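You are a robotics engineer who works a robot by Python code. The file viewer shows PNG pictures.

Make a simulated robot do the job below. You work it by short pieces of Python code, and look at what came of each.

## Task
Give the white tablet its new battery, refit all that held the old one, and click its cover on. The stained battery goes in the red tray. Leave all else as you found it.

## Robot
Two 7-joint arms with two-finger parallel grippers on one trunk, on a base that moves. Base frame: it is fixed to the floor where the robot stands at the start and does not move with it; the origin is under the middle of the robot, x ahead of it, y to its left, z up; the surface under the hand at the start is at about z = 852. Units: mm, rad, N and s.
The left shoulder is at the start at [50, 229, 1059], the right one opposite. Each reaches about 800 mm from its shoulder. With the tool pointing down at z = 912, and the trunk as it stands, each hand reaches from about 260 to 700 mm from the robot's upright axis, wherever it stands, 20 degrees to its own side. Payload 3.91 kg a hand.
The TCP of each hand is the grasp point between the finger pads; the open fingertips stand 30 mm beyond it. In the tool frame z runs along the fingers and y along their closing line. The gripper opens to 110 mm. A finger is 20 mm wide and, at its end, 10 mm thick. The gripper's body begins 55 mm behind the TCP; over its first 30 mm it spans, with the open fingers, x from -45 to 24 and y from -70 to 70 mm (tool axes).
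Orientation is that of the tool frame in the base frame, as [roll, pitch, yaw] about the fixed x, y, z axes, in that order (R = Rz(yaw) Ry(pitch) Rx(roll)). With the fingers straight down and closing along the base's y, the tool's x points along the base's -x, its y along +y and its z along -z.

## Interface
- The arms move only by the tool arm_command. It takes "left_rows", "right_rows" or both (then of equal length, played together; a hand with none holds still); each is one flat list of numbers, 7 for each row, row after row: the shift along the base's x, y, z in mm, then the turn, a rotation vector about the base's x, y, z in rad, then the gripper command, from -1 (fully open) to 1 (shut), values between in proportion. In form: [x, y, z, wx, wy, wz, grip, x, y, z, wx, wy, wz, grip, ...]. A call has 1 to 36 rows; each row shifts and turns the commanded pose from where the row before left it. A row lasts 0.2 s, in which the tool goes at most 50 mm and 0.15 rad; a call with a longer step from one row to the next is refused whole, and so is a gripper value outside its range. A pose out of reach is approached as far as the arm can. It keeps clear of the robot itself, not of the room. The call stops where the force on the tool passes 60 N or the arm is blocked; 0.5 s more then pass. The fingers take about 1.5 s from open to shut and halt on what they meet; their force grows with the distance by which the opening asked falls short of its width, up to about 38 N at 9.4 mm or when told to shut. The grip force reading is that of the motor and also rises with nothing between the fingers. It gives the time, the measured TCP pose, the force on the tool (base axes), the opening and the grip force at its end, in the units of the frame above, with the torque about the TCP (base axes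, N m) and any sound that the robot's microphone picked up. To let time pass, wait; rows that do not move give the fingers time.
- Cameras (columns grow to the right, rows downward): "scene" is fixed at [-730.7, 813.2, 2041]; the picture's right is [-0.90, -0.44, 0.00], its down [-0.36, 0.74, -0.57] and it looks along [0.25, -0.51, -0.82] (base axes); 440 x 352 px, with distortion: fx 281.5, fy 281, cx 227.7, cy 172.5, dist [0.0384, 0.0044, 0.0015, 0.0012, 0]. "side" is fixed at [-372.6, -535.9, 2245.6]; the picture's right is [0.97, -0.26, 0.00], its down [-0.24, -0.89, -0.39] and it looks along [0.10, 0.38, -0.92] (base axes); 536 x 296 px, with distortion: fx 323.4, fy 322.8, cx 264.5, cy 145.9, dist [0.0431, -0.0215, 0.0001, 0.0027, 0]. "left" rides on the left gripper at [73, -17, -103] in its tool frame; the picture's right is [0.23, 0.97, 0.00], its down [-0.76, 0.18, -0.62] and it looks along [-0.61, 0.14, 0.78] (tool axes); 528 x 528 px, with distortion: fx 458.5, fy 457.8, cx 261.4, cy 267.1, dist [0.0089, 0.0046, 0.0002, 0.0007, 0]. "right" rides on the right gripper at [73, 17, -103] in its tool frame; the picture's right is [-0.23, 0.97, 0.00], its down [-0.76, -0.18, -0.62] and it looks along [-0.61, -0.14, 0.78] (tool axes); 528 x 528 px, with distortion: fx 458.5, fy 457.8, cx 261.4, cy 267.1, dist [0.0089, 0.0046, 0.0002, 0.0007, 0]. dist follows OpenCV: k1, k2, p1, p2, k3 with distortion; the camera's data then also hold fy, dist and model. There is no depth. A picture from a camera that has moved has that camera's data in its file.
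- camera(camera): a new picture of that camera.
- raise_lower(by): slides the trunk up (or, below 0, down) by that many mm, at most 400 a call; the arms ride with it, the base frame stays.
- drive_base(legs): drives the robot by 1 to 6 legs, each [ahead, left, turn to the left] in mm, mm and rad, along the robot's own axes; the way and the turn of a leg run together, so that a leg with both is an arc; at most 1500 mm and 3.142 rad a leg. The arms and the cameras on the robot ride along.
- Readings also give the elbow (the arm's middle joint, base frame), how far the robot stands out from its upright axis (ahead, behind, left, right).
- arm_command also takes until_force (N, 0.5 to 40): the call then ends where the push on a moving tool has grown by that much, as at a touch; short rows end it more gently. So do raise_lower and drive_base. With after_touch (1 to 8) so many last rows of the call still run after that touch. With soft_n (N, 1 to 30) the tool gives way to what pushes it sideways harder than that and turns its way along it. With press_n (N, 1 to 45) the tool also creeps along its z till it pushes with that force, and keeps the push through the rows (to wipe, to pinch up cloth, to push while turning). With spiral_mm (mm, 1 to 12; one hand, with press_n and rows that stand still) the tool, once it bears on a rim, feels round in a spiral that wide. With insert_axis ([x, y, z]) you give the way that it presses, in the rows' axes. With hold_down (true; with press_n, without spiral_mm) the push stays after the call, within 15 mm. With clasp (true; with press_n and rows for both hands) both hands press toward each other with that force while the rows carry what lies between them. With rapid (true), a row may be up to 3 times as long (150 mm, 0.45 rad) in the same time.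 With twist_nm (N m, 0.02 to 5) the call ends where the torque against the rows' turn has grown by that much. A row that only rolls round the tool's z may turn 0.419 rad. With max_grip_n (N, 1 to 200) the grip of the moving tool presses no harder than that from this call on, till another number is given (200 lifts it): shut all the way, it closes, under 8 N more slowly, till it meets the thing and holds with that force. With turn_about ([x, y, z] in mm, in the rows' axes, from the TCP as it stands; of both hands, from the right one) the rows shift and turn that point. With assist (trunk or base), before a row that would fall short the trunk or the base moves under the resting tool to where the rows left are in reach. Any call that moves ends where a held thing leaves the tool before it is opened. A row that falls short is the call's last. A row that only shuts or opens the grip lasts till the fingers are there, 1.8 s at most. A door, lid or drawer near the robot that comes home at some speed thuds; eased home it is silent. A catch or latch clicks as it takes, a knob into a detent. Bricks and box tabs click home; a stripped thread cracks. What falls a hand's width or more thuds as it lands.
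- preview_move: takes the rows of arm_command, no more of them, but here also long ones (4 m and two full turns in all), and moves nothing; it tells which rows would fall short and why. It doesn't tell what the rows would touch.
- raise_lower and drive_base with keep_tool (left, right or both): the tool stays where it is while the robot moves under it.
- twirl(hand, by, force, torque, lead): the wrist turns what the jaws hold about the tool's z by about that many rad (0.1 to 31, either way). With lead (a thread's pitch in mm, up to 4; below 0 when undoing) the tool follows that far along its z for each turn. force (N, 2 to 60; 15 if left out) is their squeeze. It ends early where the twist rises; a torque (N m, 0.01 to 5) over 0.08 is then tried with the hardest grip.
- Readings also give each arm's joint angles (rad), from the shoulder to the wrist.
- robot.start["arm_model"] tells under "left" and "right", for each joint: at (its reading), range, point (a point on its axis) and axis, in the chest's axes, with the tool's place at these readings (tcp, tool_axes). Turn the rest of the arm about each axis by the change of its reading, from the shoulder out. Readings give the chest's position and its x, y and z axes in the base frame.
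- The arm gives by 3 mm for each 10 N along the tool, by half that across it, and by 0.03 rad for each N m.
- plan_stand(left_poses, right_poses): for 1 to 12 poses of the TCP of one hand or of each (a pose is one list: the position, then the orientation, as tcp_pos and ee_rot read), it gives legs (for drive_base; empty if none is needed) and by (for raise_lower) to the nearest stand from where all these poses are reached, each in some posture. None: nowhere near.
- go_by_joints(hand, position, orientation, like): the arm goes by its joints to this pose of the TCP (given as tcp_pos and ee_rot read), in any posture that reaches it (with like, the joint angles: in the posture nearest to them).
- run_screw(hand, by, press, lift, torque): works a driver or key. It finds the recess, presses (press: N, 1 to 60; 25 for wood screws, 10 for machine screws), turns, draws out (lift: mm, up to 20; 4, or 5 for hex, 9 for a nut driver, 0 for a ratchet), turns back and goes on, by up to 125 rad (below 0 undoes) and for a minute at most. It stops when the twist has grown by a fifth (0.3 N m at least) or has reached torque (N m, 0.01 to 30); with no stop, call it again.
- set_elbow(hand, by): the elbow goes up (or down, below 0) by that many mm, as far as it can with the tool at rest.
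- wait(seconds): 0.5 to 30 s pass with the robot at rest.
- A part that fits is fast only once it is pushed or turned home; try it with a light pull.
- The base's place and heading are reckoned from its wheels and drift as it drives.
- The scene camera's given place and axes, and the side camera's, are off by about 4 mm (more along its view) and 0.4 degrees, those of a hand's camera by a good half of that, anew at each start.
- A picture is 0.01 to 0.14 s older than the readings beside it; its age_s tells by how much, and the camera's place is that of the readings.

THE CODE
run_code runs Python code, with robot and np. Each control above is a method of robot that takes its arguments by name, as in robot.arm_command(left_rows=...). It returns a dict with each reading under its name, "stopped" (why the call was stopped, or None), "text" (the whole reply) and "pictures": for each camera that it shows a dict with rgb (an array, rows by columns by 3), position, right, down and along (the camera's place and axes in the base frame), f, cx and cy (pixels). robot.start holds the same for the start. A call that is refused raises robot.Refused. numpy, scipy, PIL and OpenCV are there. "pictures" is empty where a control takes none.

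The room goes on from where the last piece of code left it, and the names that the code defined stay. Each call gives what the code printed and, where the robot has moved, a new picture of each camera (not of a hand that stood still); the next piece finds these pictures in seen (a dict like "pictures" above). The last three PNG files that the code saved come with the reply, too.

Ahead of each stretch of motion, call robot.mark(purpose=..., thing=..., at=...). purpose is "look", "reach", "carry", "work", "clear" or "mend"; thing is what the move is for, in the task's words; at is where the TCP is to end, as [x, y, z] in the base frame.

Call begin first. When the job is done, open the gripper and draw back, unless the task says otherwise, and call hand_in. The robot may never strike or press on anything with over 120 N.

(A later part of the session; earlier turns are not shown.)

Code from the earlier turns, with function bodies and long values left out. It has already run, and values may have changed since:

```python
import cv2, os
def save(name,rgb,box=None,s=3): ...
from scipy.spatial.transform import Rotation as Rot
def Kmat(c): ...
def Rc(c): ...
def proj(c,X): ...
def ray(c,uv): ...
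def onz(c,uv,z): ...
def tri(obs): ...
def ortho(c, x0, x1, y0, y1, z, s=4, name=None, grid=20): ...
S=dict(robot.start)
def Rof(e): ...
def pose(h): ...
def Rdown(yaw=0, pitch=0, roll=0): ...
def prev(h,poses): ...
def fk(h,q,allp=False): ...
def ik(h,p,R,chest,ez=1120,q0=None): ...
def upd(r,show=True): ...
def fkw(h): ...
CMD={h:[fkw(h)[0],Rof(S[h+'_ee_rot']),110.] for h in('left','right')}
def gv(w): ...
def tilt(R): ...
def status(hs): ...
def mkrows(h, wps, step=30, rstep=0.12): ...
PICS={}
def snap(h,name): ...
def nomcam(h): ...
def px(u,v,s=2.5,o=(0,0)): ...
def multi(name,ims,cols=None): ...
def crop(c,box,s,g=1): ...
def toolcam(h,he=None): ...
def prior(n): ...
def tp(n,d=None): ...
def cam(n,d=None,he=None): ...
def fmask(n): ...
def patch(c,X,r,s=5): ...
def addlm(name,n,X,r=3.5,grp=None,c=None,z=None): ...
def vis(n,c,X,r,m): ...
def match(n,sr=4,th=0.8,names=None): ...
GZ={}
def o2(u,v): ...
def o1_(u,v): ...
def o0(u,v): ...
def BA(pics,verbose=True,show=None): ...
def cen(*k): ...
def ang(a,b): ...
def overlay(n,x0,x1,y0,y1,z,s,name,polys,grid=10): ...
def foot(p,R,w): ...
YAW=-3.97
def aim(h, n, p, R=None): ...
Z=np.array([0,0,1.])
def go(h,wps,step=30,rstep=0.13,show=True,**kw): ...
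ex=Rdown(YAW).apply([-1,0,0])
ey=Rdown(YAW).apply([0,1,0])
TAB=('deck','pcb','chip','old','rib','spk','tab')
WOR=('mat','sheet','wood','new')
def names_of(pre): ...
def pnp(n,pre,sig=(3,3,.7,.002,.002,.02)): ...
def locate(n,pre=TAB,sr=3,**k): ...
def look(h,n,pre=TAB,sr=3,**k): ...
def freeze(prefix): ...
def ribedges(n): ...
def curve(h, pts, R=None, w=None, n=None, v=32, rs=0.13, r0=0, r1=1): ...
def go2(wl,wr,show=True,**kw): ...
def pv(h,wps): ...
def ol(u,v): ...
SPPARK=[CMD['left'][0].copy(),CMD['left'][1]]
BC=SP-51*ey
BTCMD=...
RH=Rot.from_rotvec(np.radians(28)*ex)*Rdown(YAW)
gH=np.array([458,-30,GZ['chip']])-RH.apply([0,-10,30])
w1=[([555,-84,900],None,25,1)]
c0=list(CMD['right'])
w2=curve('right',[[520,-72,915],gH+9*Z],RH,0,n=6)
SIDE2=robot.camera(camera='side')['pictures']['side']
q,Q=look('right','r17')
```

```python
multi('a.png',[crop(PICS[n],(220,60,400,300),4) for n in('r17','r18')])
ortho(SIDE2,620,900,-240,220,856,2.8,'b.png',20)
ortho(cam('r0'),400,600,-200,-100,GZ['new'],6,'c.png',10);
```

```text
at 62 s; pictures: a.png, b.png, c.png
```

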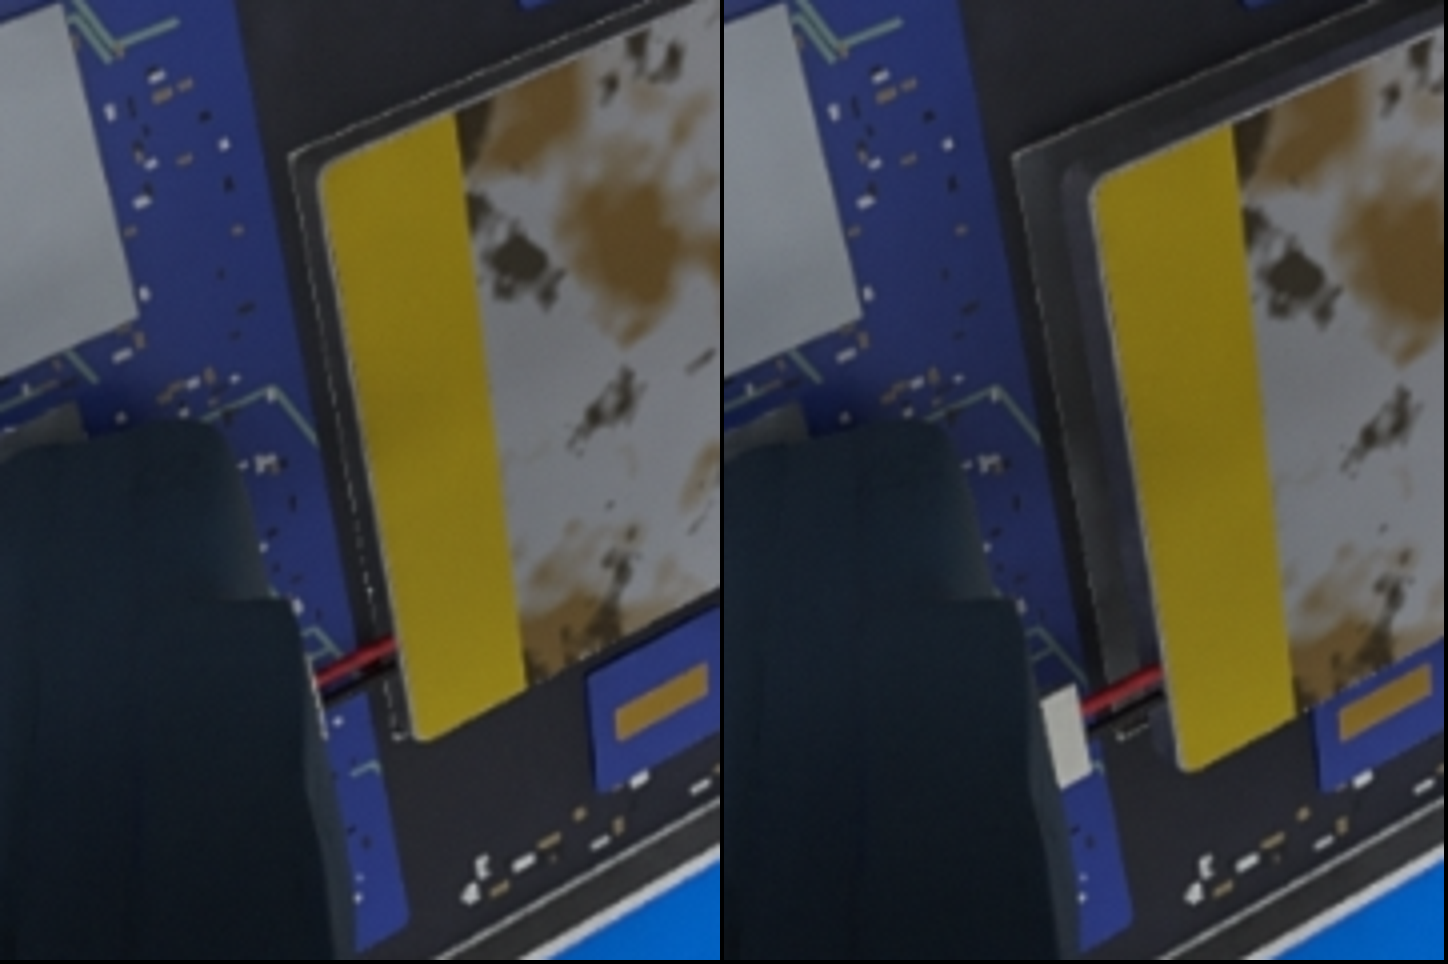

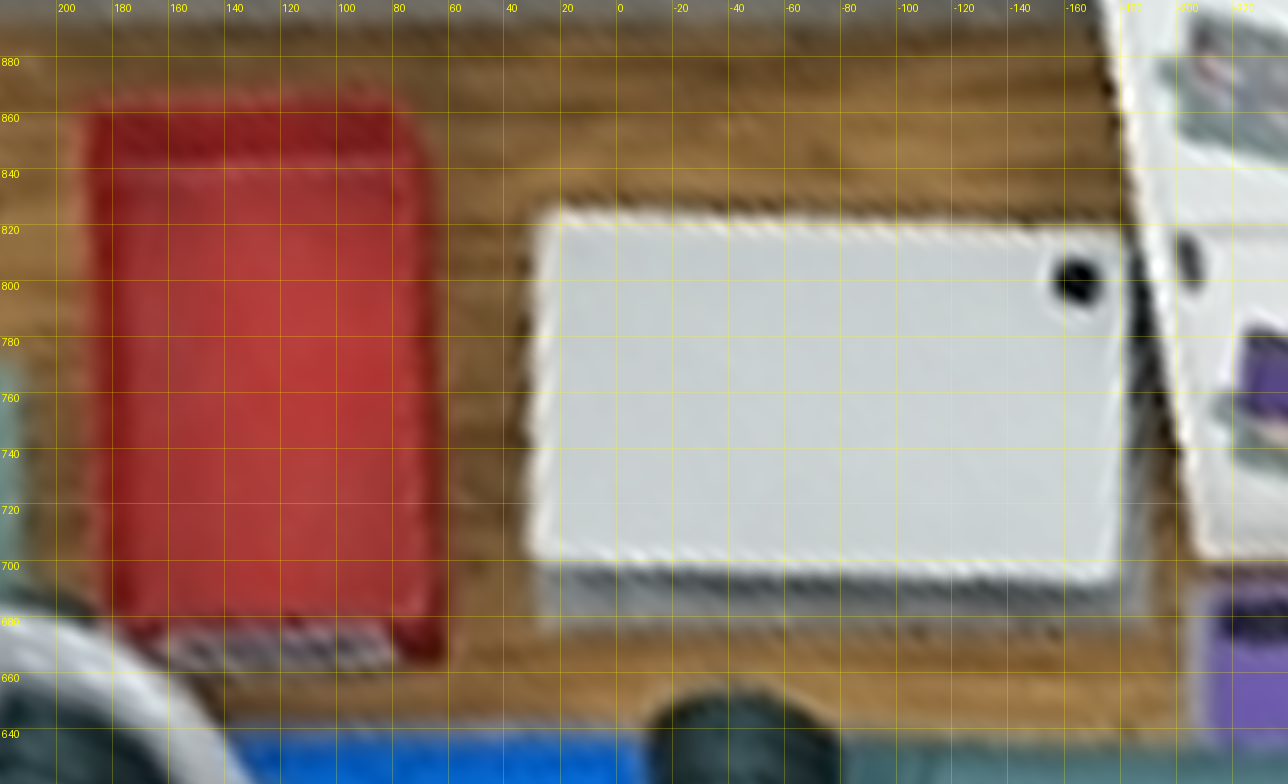

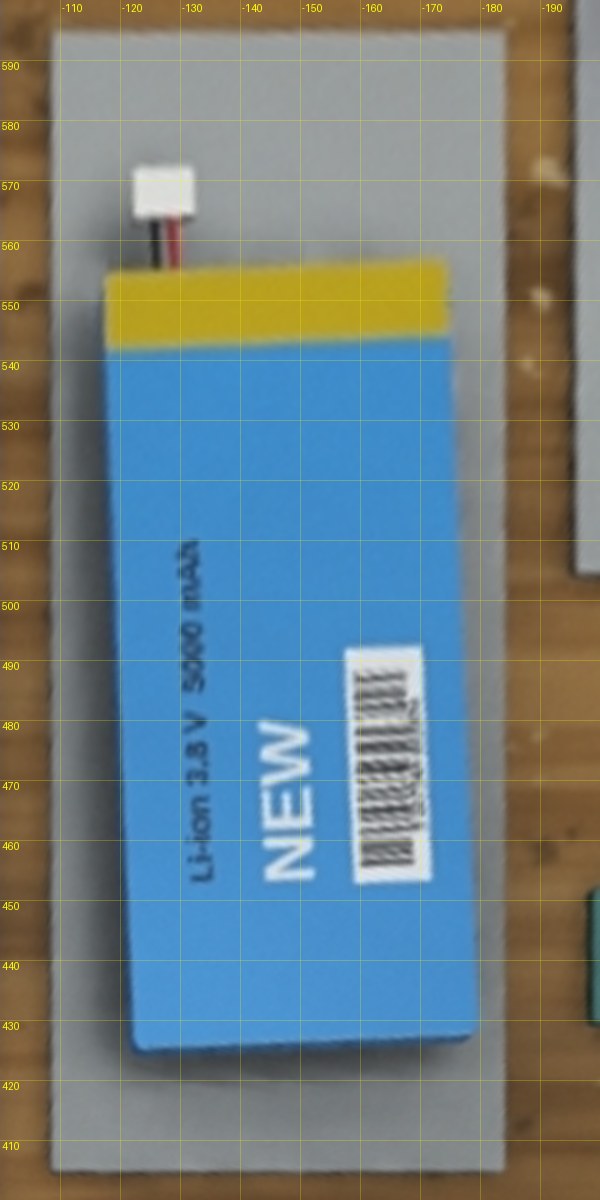

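```python
CMD['right'][0]=np.array([458,-35.8,888.])
def chain(h,first,*a,**k):
    c0=list(CMD[h]);CMD[h]=mkrows(h,first)[1];w=curve(h,*a,**k);CMD[h]=c0;return first+w
wl=chain('left',[(CMD['left'][0]+14*Z,None,None,1)],[[490,90,935],[640,118,945],[722,122,930],[727,122,915]],Rdown(2),n=14,r1=.93)
wr=chain('right',[(CMD['right'][0]+14*Z,None,None,1)],[[466,-80,925],[476,-149,913]],Rdown(2.1),72,n=8)
print(pv('left',wl),pv('right',wr))
robot.mark(purpose='carry',thing='stained battery',at=[727,122,886])
go2(wl,wr)
snap('left','l19');prior('l19');look('right','r19',WOR)
q,Q=tp('l19')
overlay('l19',640,860,20,220,853,5,'a.png',foot(q,Q,57)+[[q+Q.apply([x,y,30]) for x,y in((50,-29),(50,29),(-97,29),(-97,-29))]])
save('b.png',PICS['r19']['rgb'],(0,0,528,400),2.5)
```

```text
every row is in reach every row is in reach
t 65.6 stopped: None chest [146.1, -0.4, 1060.6]
  >> left joints allow a turn about the tool's z of: [3.665, -2.269]
  >> right joints allow a turn about the tool's z of: [4.712, -1.222]
  left cmd [727. 122. 915.] fk [728.14 120.54 916.78] read [728.0, 121.4, 915.3] ypr [1.64 0.06 0.2 ] 
     F [-0.3, -0.3, -0.8] T [0.04, 0.02, -0.04] w 57.1 gf 22.1 q [1.703, 0.323, -1.66, 1.07, 1.702, -1.593, 0.773]
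  right cmd [ 476. -149.  913.] fk [ 474.95 -149.58  908.58] read [475.1, -150.3, 908.4] ypr [1.98 0.01 0.21] 
     F [0.6, -0.3, 0.3] T [-0.02, 0.01, 0.04] w 72.2 gf 0.1 q [1.674, 0.833, -1.536, 2.276, -1.445, 1.606, -1.73]
r19 (9, 0.12) d [ 0.67  1.02 -1.  ] [-0.02 -0.07 -0.05] tcp [ 476.45 -149.02  907.3 ] [ 1.98 -0.09  0.21] cmd [ 476. -149.  913.]
at 66 s; pictures: scene, right, left, side, a.png, b.png
```

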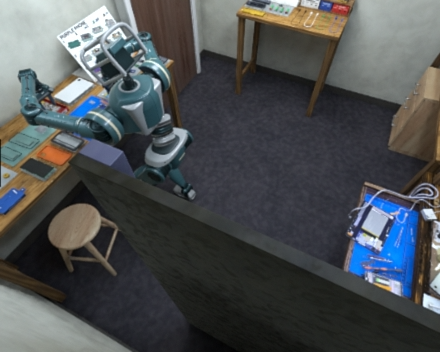

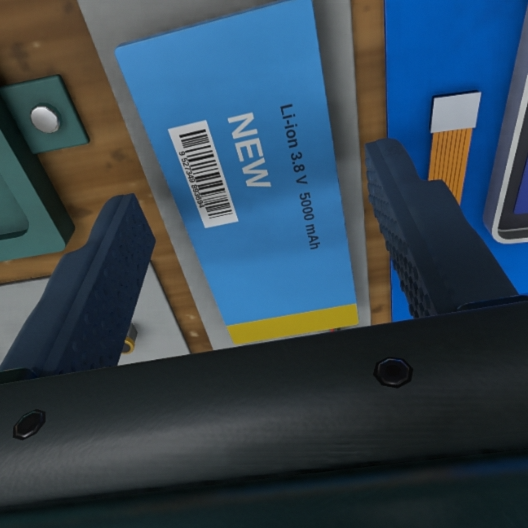

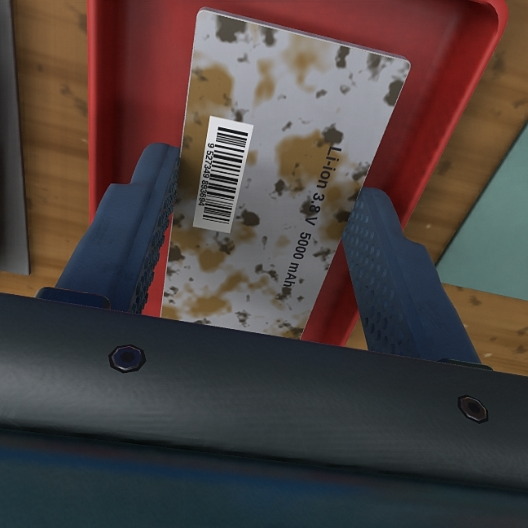

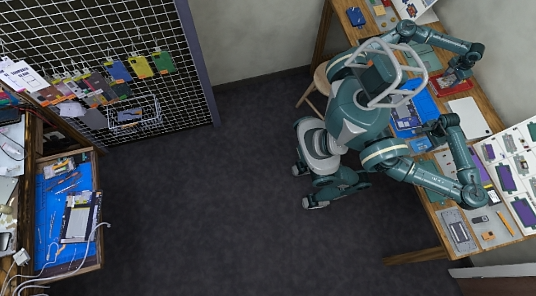

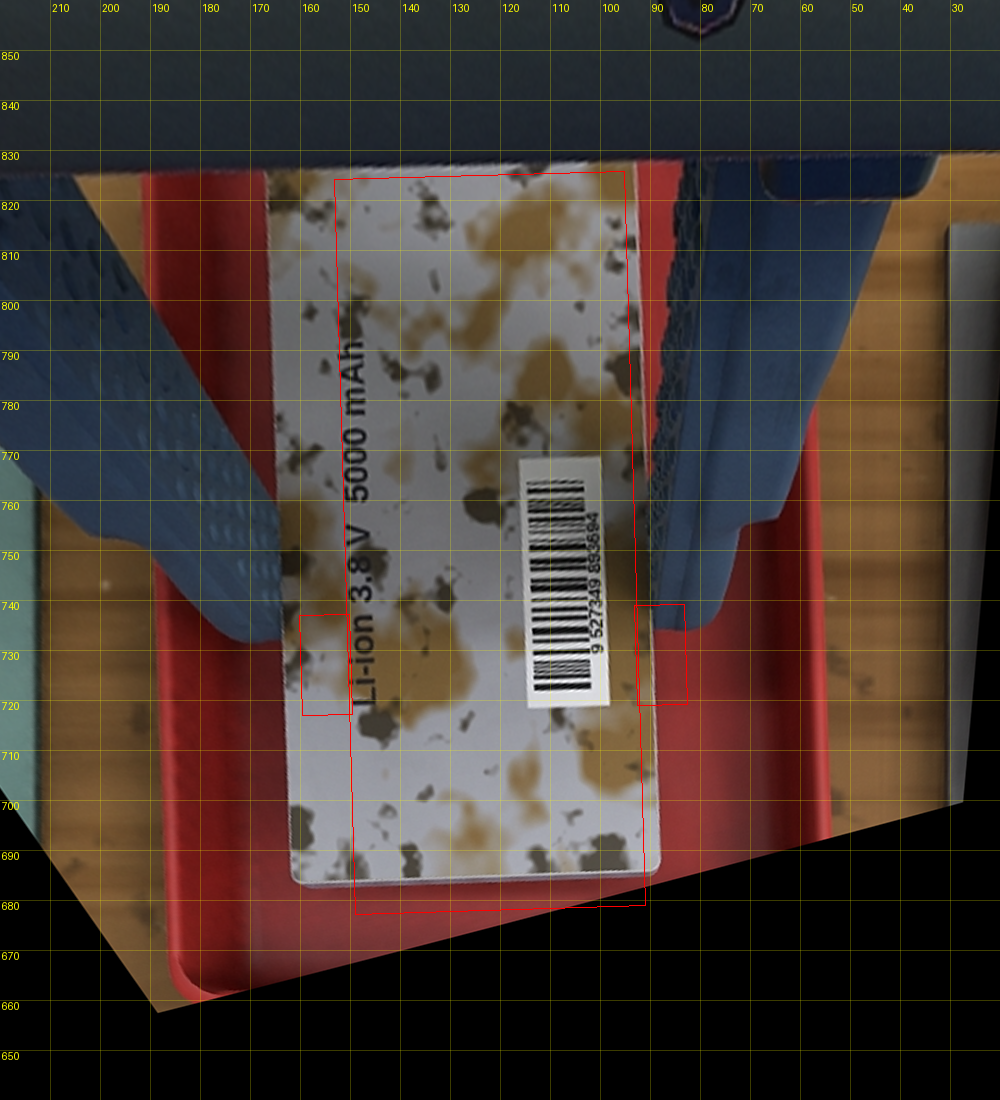

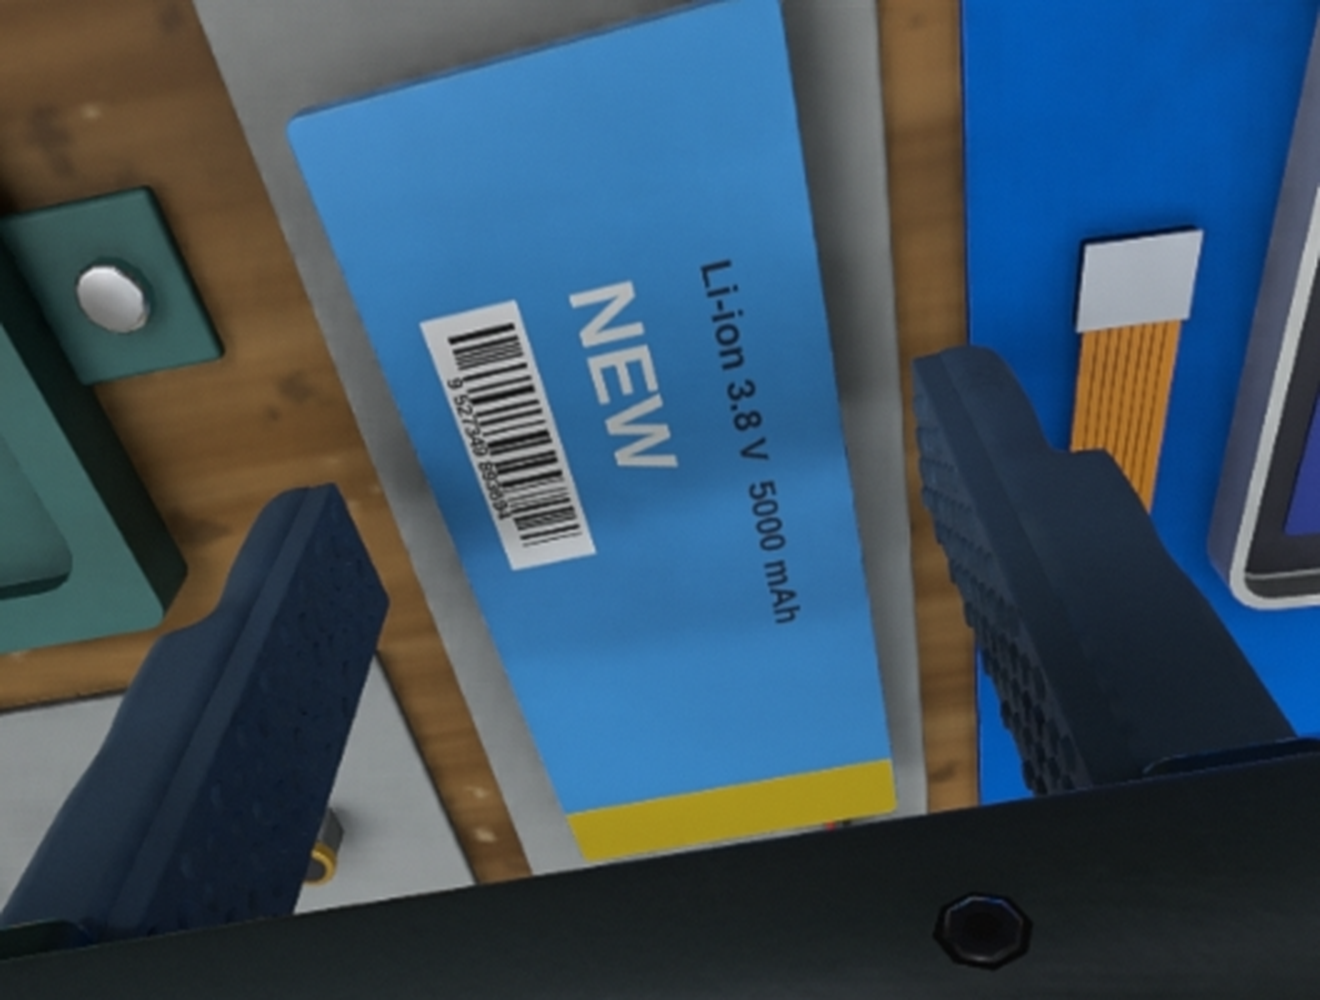

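```python
CMD['right'][0]=CMD['right'][0]-4.8*Z;PICS['r19']['cmd'][0]=CMD['right'][0].copy()
go('left',[([727,121,890],None,None,2)],show=False)
go('left',[([727,121,879],None,None,9)],until_force=2.5)
if S['stopped'] and S['left_tcp_pos'][2]<888:
    robot.mark(purpose='clear',thing='stained battery',at=[700,150,960])
    go('left',[(None,None,66,1),([727,121,925],None,66,2)],show=False)
    snap('left','l20');prior('l20')
    go('left',curve('left',[[700,150,960]],SPPARK[1],66,n=12))
    snap('left','l21');prior('l21')
    multi('a.png',[crop(PICS[n],(0,0,528,380),2) for n in('l20','l21')],1)
```

```text
t 68.5 stopped: stopped in row 8 (left hand): the force on the tool changed by as much as was asked; the commanded pose now lies on the row's line, as far along as the tool got chest [146.1, -0.4, 1060.6]
  >> left joints allow a turn about the tool's z of: [3.665, -2.269]
  >> stopped in row 8 (left hand): the force on the tool changed by as much as was asked; the commanded pose now lies on the row's line, as far along as the tool got
  left cmd [727.   121.   885.15] fk [727.62 119.26 885.15] read [728.7, 120.1, 884.2] ypr [1.52 0.06 0.2 ] 
     F [-0.6, 0.4, -1.1] T [-0.03, -0.04, 0.02] w 57.1 gf 22.4 q [1.648, 0.326, -1.667, 1.084, 1.667, -1.546, 0.78]
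t 72.8 stopped: None chest [146.1, -0.4, 1060.7]
  >> left joints allow a turn about the tool's z of: [2.094, -4.014]
  left cmd [700. 150. 960.] fk [700.23 148.85 960.56] read [700.1, 149.1, 959.3] ypr [-94.08   1.27 -17.72] 
     F [-0.7, 0.3, 0.9] T [-0.01, 0.01, 0.03] w 66.1 gf 0.1 q [1.632, 0.572, -1.405, 1.267, 1.81, -1.592, -0.922]
at 73 s; pictures: scene, left, side, a.png
```

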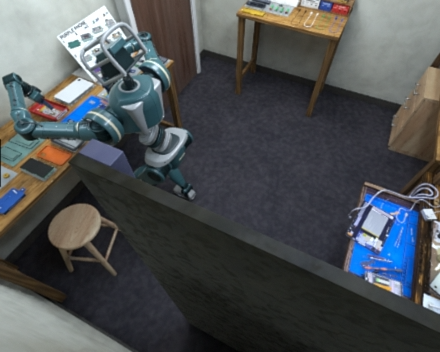

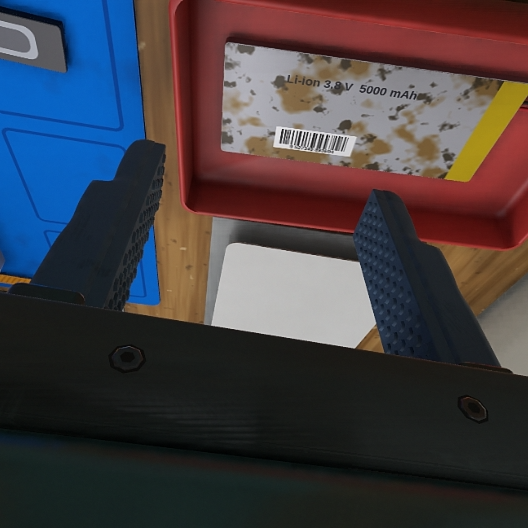

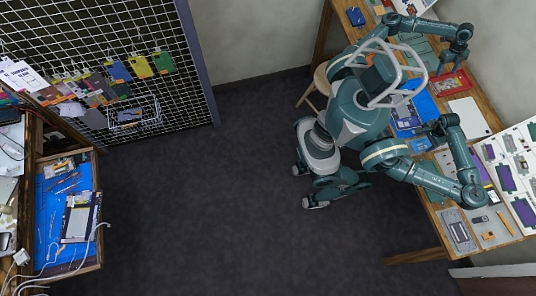

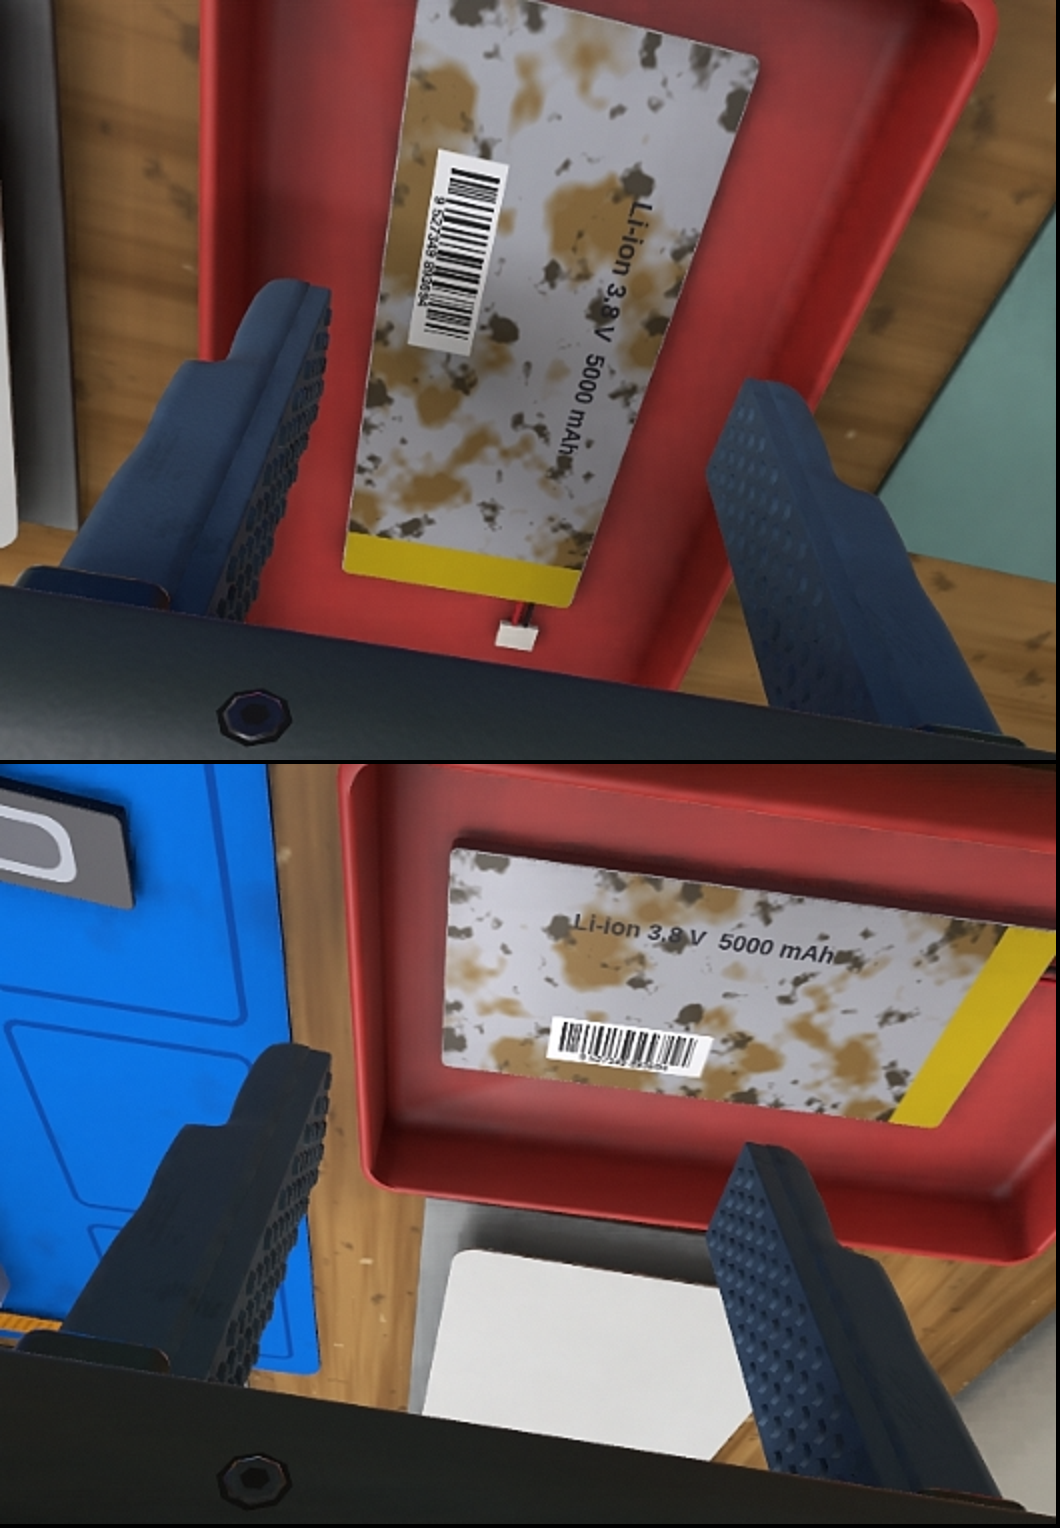

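```python
from scipy.ndimage import map_coordinates,gaussian_filter1d
def prof(c,A,B,nrm,r=2.,m=None,ds=.05):
    t=np.linspace(0,1,max(8,int(np.linalg.norm(B-A)*3)));s=np.arange(-r,r+1e-6,ds)
    X=A+t[:,None,None]*(B-A)+s[None,:,None]*nrm;uv=proj(c,X)
    if uv.min()<1 or uv.max()>526: return None
    if m is not None and m[uv[...,1].astype(int),uv[...,0].astype(int)].any(): return None
    a=np.asarray(c['rgb']).astype(np.float32)
    return s,cv2.remap(a,uv[...,0].astype(np.float32),uv[...,1].astype(np.float32),cv2.INTER_CUBIC).mean(0)
def edge(c,A,B,nrm,r=2.,m=None):
    o=prof(c,A,B,nrm,r,m)
    if o is None: return None
    s,p=o;g=np.linalg.norm(gaussian_filter1d(p,3,axis=0,order=1),axis=1);i=np.argmax(g[3:-3])+3
    return s[i]
def rectfit(c,m,C,U,V,edges,r=2.,seg=8,verbose=True):
    # edges: (name,'u' or 'v', coordinate, from, to); gives the measured coordinate of each edge piece
    out={}
    for nm,ax,co,a,b in edges:
        N,T=(U,V) if ax=='u' else (V,U);L=[]
        for t in np.arange(a,b-seg+.01,seg):
            e=edge(c,C+N*co+T*t,C+N*co+T*(t+seg),N,r,m)
            if e is not None: L.append((t+seg/2,co+e))
        if L:
            L=np.array(L);out[nm]=L
            if verbose:
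                k=np.polyfit(L[:,0],L[:,1],1) if len(L)>2 else (0,L[:,1].mean())
                print('  ',nm,'at0 %.2f slope %.2f deg'%(k[1],np.degrees(k[0])),'n',len(L),'sd %.2f'%np.std(L[:,1]-np.polyval(k,L[:,0])))
    return out
# battery axes: U toward the plug, V to its left; origin on the top face, 50 mm from the rear end
BE=[('left','v',28.6,-46,76),('right','v',-28.6,-46,76),('rear','u',-50,-24,24),('band','u',67,-24,24),('front','u',80,-24,10),('lab0','u',-23.5,-19,-10),('lab1','u',15.5,-19,-10),('labR','v',-22.5,-22,14)]
OC=BC.copy();OC[2]=GZ['old']
for n in('l13','l14','l15','r5','r3','r9'):
    PICS[n]['d']=pnp(n,TAB);print(n);rectfit(cam(n),fmask(n),OC,-ey,ex,BE,1.2)
NB=np.array([476.2,-148.9,GZ['new']]);Un=Rdown(2.1).apply([-1,0,0]);Vn=np.cross(Z,Un)
print('new');rectfit(cam('r19'),fmask('r19'),NB,Un,Vn,BE,1.5);
```

```text
l13
   left at0 28.92 slope 0.11 deg n 15 sd 0.07
   right at0 -28.95 slope 0.08 deg n 15 sd 0.26
   rear at0 -49.30 slope -0.25 deg n 4 sd 0.01
   band at0 67.20 slope -0.06 deg n 6 sd 0.05
   lab0 at0 -23.20 slope 0.00 deg n 1 sd 0.00
   lab1 at0 15.85 slope 0.00 deg n 1 sd 0.00
   labR at0 -21.75 slope 0.00 deg n 4 sd 0.00
l14
   left at0 28.94 slope 0.02 deg n 9 sd 0.05
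   right at0 -28.95 slope 0.06 deg n 13 sd 0.21
   rear at0 -49.55 slope 1.13 deg n 6 sd 0.33
   lab0 at0 -23.20 slope 0.00 deg n 1 sd 0.00
   lab1 at0 15.80 slope 0.00 deg n 1 sd 0.00
   labR at0 -21.70 slope -0.00 deg n 4 sd 0.00
l15
   left at0 28.94 slope 0.02 deg n 7 sd 0.05
   right at0 -28.92 slope 0.18 deg n 4 sd 0.01
   rear at0 -49.29 slope -0.46 deg n 6 sd 0.11
   lab0 at0 -23.20 slope 0.00 deg n 1 sd 0.00
   lab1 at0 15.80 slope 0.00 deg n 1 sd 0.00
   labR at0 -21.70 slope -0.00 deg n 4 sd 0.00
r5
   left at0 28.61 slope 0.32 deg n 4 sd 0.16
   right at0 -28.74 slope 0.00 deg n 5 sd 0.04
   band at0 67.28 slope -0.08 deg n 6 sd 0.01
   front at0 80.35 slope 0.00 deg n 1 sd 0.00
r3
   left at0 28.81 slope 0.21 deg n 6 sd 0.03
   right at0 -28.93 slope 0.00 deg n 2 sd 0.02
   band at0 67.25 slope 0.11 deg n 4 sd 0.01
   front at0 80.70 slope -0.36 deg n 4 sd 0.18
   lab1 at0 15.75 slope 0.00 deg n 1 sd 0.00
r9
   left at0 28.88 slope 0.21 deg n 13 sd 0.10
   band at0 67.25 slope -0.11 deg n 4 sd 0.01
   front at0 80.40 slope 0.00 deg n 3 sd 0.00
new
   left at0 28.60 slope 0.24 deg n 15 sd 0.07
   right at0 -28.99 slope 0.29 deg n 15 sd 0.09
   rear at0 -49.88 slope -0.36 deg n 4 sd 0.00
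   band at0 66.73 slope -0.36 deg n 6 sd 0.00
   lab0 at0 -23.75 slope 0.00 deg n 1 sd 0.00
   lab1 at0 15.30 slope 0.00 deg n 1 sd 0.00
   labR at0 -22.08 slope 0.21 deg n 4 sd 0.01
at 73 s; pictures: none, as the robot has not moved
```

```python
BE=[('left','v',28.9,-46,76),('right','v',-28.9,-46,76),('rear','u',-49.3,-24,24),('band','u',67.22,-24,24),('front','u',80.5,-24,10),('lab0','u',-23.2,-19,-10),('lab1','u',15.8,-19,-10),('labR','v',-21.7,-22,14)]
NB=NB-.53*Un-.22*Vn;Un=Rdown(2.35).apply([-1,0,0]);Vn=np.cross(Z,Un)
p,R=aim('right','r19',NB+26.1*Z,Rdown(2.35))
robot.mark(purpose='reach',thing='new battery',at=list(NB+26.1*Z))
go('right',[(p+3*Z,R,None,2),(p,R,None,2)])
q,Q=look('right','r20',WOR);e=Q.inv().apply(NB-q);print(e)
if abs(e[1])<1.2 and 25.4<e[2]<27:
    go('right',[(CMD['right'][0]+Q.apply([0,e[1],0]),None,None,1),(None,None,0,1)] if abs(e[1])>.5 else [(None,None,0,1)],max_grip_n=22)
    q,Q=look('right','r21',WOR);print(Q.inv().apply(NB-q))
    rectfit(cam('r21'),fmask('r21'),NB,Un,Vn,BE,1.2)
```

```text
t 74.0 stopped: None chest [146.1, -0.4, 1060.7]
  >> right joints allow a turn about the tool's z of: [4.712, -1.222]
  right cmd [ 475.23 -149.12  894.01] fk [ 473.66 -149.52  894.06] read [474.8, -151.3, 893.6] ypr [ 2.56 -0.05  0.15] 
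     F [-0.8, -0.5, 0.2] T [0.01, -0.03, 0.0] w 72.2 gf 0.1 q [1.642, 0.834, -1.557, 2.285, -1.489, 1.587, -1.737]
r20 (6, 0.12) d [ 0.89  1.38 -0.3 ] [ 0.02 -0.04 -0.02] tcp [ 475.51 -149.3   893.22] [ 2.54 -0.03  0.19] cmd [ 475.23 -149.12  894.01]
[-0.15  0.06 26.21]
t 75.2 stopped: None chest [146.1, -0.4, 1060.8]
  >> right joints allow a turn about the tool's z of: [4.712, -1.222]
  right cmd [ 475.23 -149.12  894.01] fk [ 473.66 -149.52  894.16] read [474.8, -151.4, 893.5] ypr [ 2.56 -0.05  0.15] 
     F [-0.6, -0.8, 0.1] T [0.02, -0.03, 0.01] w 57.1 gf 21.9 q [1.642, 0.834, -1.557, 2.285, -1.489, 1.587, -1.737]
     right_mean force [-0.1, -0.11, 0.24]
r21 (6, 0.14) d [ 0.87  1.41 -0.43] [ 0.02 -0.04 -0.04] tcp [ 475.43 -149.36  892.99] [ 2.53 -0.02  0.17] cmd [ 475.23 -149.12  894.01]
[-0.25  0.13 25.98]
   left at0 28.83 slope 0.02 deg n 4 sd 0.02
   right at0 -28.76 slope -0.03 deg n 8 sd 0.03
   rear at0 -49.36 slope -0.13 deg n 6 sd 0.01
   lab0 at0 -23.25 slope 0.00 deg n 1 sd 0.00
   lab1 at0 15.75 slope 0.00 deg n 1 sd 0.00
   labR at0 -21.85 slope 0.00 deg n 4 sd 0.00
at 75 s; pictures: scene, right, side
```

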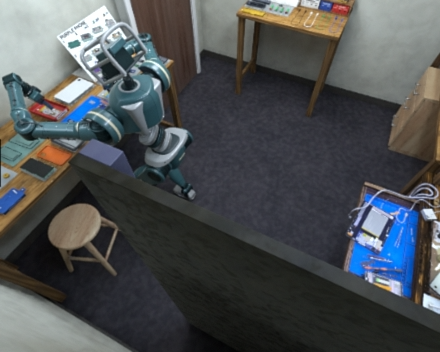

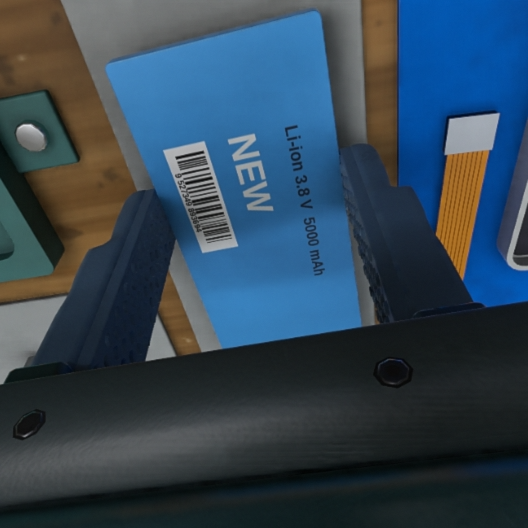

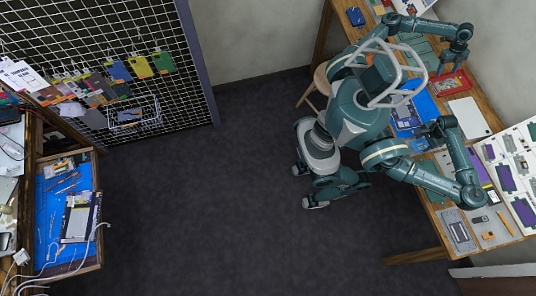

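```python
q,Q=tp('r21');eB=Q.inv().apply(NB-q);freeze('new')
RB=Rdown(YAW-90+.06)*Rdown(2.35).inv()*Q;pB=OC-RB.apply(eB);print(pB,tilt(RB))
Ut=Q.inv().apply(Un);Vt=Q.inv().apply(Vn)
robot.mark(purpose='carry',thing='new battery',at=list(pB))
w=chain('right',[(CMD['right'][0]+14*Z,None,None,1)],[[475,-120,925],[473,30,925],pB+[0,-3,22],pB+[0,0,9]],RB,n=14,r1=.86)
print(pv('right',w));go('right',w)
q,Q=look('right','r22');print('err',q-pB,np.degrees((Q*RB.inv()).as_rotvec()))
def tcam(n): t=toolcam(PICS[n]['h']);t['rgb']=PICS[n]['rgb'];return t
rectfit(tcam('r22'),fmask('r22'),eB,Ut,Vt,BE,1.2)
save('a.png',PICS['r22']['rgb'],(0,0,528,400),2.5)
```

```text
[472.3   82.42 885.4 ] [-93.73  -0.16  -0.04]
every row is in reach
t 78.5 stopped: None chest [146.2, -0.3, 1060.3]
  >> right joints allow a turn about the tool's z of: [2.793, -3.142]
  right cmd [472.3   82.42 894.4 ] fk [471.54  82.41 894.3 ] read [470.7, 81.3, 892.9] ypr [-93.77  -0.32   0.04] 
     F [-0.9, -0.4, -0.7] T [-0.02, 0.04, 0.0] w 57.1 gf 21.6 q [1.751, 0.021, -1.651, 1.78, -1.417, 1.457, 0.243]
r22 (11, 0.09) d [0.33 0.45 0.05] [ 0.   -0.04 -0.16] tcp [471.31  81.33 892.69] [-94.04  -0.39   0.13] cmd [472.3   82.42 894.4 ]
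err [-0.99 -1.09  7.29] [ 0.17 -0.22 -0.3 ]
   left at0 28.86 slope -0.19 deg n 4 sd 0.29
   right at0 -28.76 slope 0.12 deg n 8 sd 0.02
   rear at0 -49.31 slope -0.05 deg n 6 sd 0.01
   lab0 at0 -23.20 slope 0.00 deg n 1 sd 0.00
   lab1 at0 15.80 slope 0.00 deg n 1 sd 0.00
   labR at0 -21.85 slope 0.00 deg n 4 sd 0.00
at 79 s; pictures: scene, right, side, a.png
```

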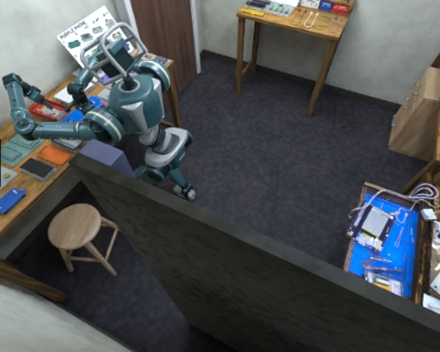

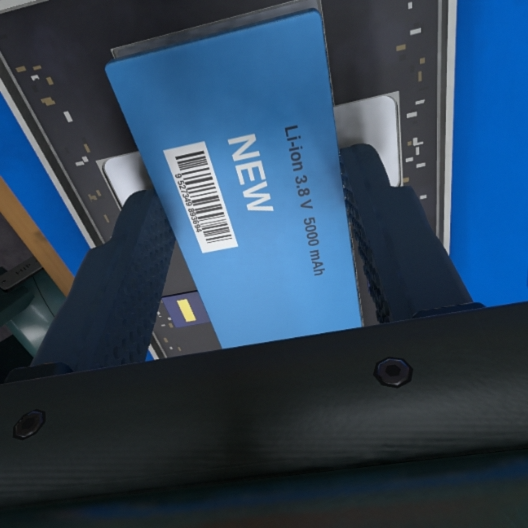

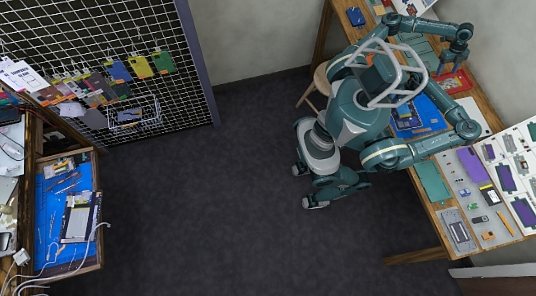

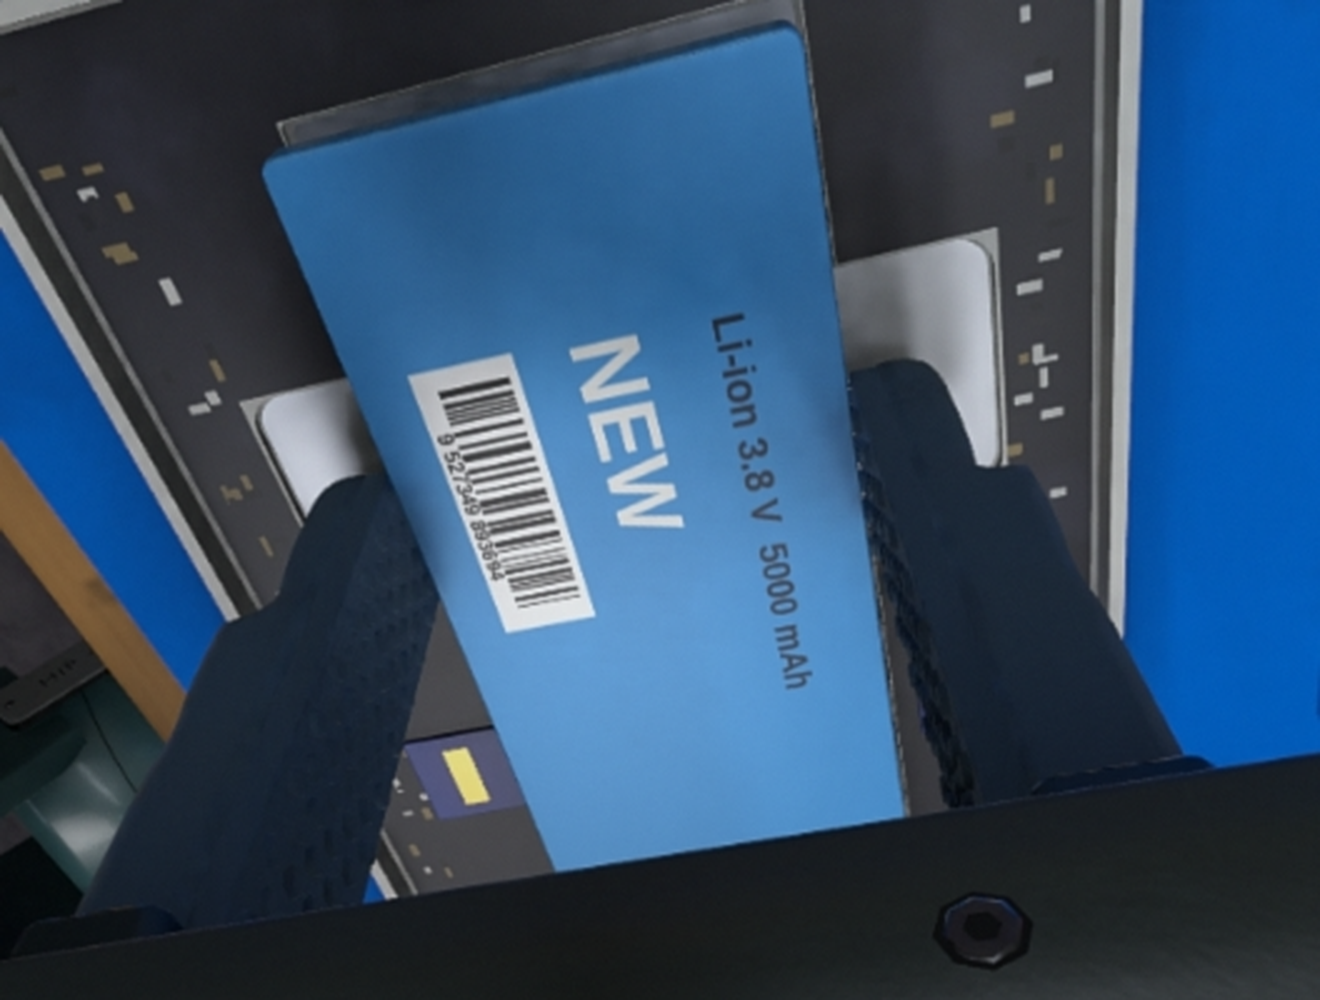

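```python
def perr(n,p,R,e):
    q,Q=tp(n);d=(q+Q.apply(e))-(p+R.apply(e));a=np.degrees((Q*R.inv()).as_rotvec());print('part err',d,'rot',a);return d,a
p,R=aim('right','r22',pB+3.4*Z,RB)
go('right',[(p,R,None,2)],until_force=3)
look('right','r23');d,a=perr('r23',pB,RB,eB)
```

```text
t 79.4 stopped: None chest [146.1, -0.5, 1060.3]
  >> right joints allow a turn about the tool's z of: [2.793, -3.142]
  right cmd [473.29  83.5  890.5 ] fk [472.19  82.8  890.59] read [472.8, 83.0, 890.0] ypr [-93.66  -0.26  -0.13] 
     F [0.5, 0.5, -1.1] T [0.02, 0.03, 0.0] w 57.1 gf 22.4 q [1.745, 0.014, -1.658, 1.77, -1.419, 1.459, 0.23]
r23 (10, 0.07) d [ 0.01 -0.6  -0.95] [-0.03 -0.03 -0.11] tcp [472.72  82.08 889.23] [-93.69  -0.25  -0.18] cmd [473.29  83.5  890.5 ]
part err [ 0.46 -0.4   3.83] rot [-0.15 -0.09  0.04]
at 79 s; pictures: scene, right, side
```

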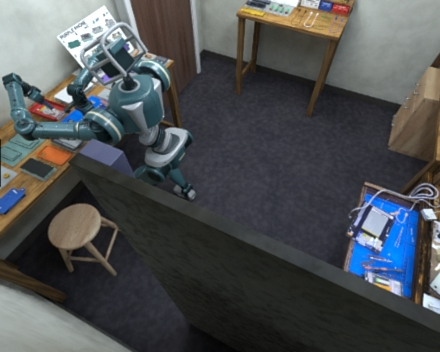

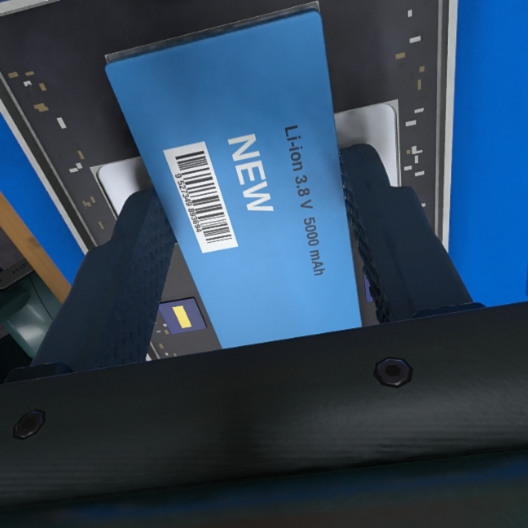

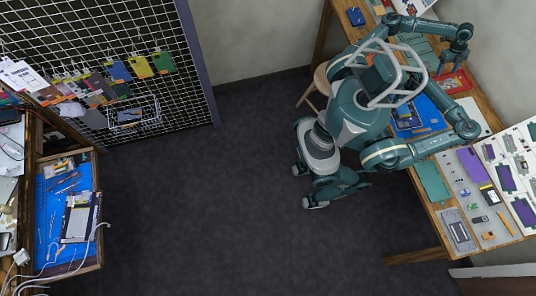

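```python
p=CMD['right'][0]+np.array([-.4,.35,-1])
go('right',[(p,None,None,1),(p-5*Z,None,None,6)],until_force=3)
look('right','r24');d,a=perr('r24',pB,RB,eB)
rectfit(tcam('r24'),fmask('r24'),eB,Ut,Vt,BE[5:],1.2);
```

```text
t 81.6 stopped: stopped in row 7 (right hand): the force on the tool changed by as much as was asked; the commanded pose now lies on the row's line, as far along as the tool got chest [146.1, -0.4, 1060.3]
  >> right joints allow a turn about the tool's z of: [2.793, -3.142]
  >> heard: snap
  >> stopped in row 7 (right hand): the force on the tool changed by as much as was asked; the commanded pose now lies on the row's line, as far along as the tool got
  right cmd [472.89  83.85 886.9 ] fk [471.7   83.21 887.  ] read [471.9, 82.8, 886.3] ypr [-93.66  -0.26  -0.02] 
     F [0.0, -0.5, 0.2] T [0.08, 0.02, 0.01] w 57.1 gf 21.9 q [1.738, 0.014, -1.663, 1.772, -1.426, 1.452, 0.234]
r24 (11, 0.09) d [ 1.07 -0.11 -1.07] [-0.03 -0.04 -0.09] tcp [472.29  82.42 885.56] [-93.7   -0.24  -0.05] cmd [472.89  83.85 886.9 ]
part err [0.03 0.   0.17] rot [-0.01 -0.08  0.03]
   lab0 at0 -23.20 slope 0.00 deg n 1 sd 0.00
   lab1 at0 15.80 slope 0.00 deg n 1 sd 0.00
   labR at0 -21.85 slope 0.00 deg n 4 sd 0.00
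at 82 s; pictures: scene, right, side
```

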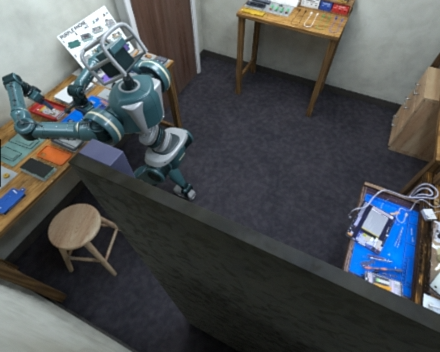

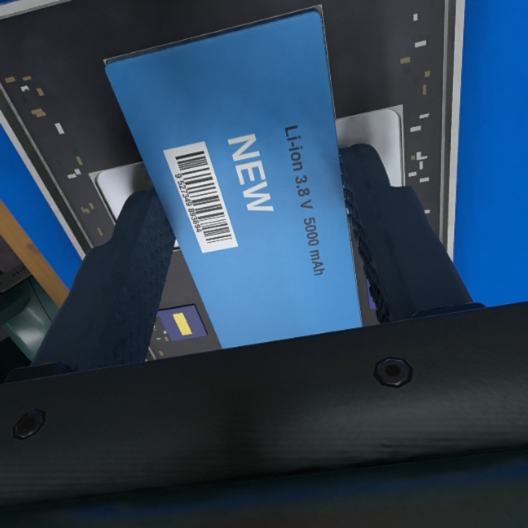

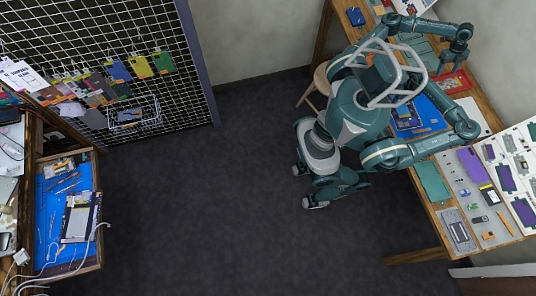

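```python
robot.mark(purpose='work',thing='new battery',at=list(pB))
p=CMD['right'][0].copy()
go('right',[(p-2.8*Z,None,None,2)])
look('right','r25');perr('r25',pB,RB,eB)
go('right',[(p+1.6*Z,None,None,2),(None,None,None,3)])
look('right','r26');perr('r26',pB,RB,eB)
rectfit(tcam('r26'),fmask('r26'),eB,Ut,Vt,BE[5:],1.2);
```

```text
t 82.1 stopped: None chest [145.9, -0.5, 1060.4]
  >> right joints allow a turn about the tool's z of: [2.793, -3.142]
  right cmd [472.89  83.85 884.1 ] fk [471.55  83.14 887.21] read [471.9, 82.8, 886.3] ypr [-93.66  -0.26  -0.02] 
     F [-0.5, -1.2, 4.9] T [0.05, 0.07, 0.04] w 57.1 gf 21.9 q [1.738, 0.014, -1.663, 1.772, -1.426, 1.452, 0.234]
r25 (11, 0.09) d [ 1.06 -0.1  -1.03] [-0.03 -0.04 -0.09] tcp [472.29  82.42 885.56] [-93.7   -0.24  -0.05] cmd [472.89  83.85 884.1 ]
part err [ 0.03 -0.    0.17] rot [-0.02 -0.08  0.03]
t 83.2 stopped: None chest [146.2, -0.4, 1060.3]
  >> right joints allow a turn about the tool's z of: [2.793, -3.142]
  right cmd [472.89  83.85 888.5 ] fk [471.77  82.99 887.83] read [473.9, 82.2, 886.9] ypr [-93.54  -0.15  -0.01] 
     F [0.4, -0.2, -2.2] T [0.09, 0.0, 0.02] w 57.1 gf 22.0 q [1.74, 0.014, -1.662, 1.772, -1.424, 1.454, 0.234]
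     right_mean force [-0.33, -0.12, -2.37]
r26 (11, 0.08) d [-1.15  0.05 -1.37] [-0.03 -0.04 -0.15] tcp [472.29  82.43 885.58] [-93.7   -0.24  -0.07] cmd [472.89  83.85 888.5 ]
part err [0.03 0.   0.18] rot [-0.03 -0.08  0.03]
   lab0 at0 -23.20 slope 0.00 deg n 1 sd 0.00
   lab1 at0 15.80 slope 0.00 deg n 1 sd 0.00
   labR at0 -21.85 slope 0.00 deg n 4 sd 0.00
at 83 s; pictures: scene, side
```

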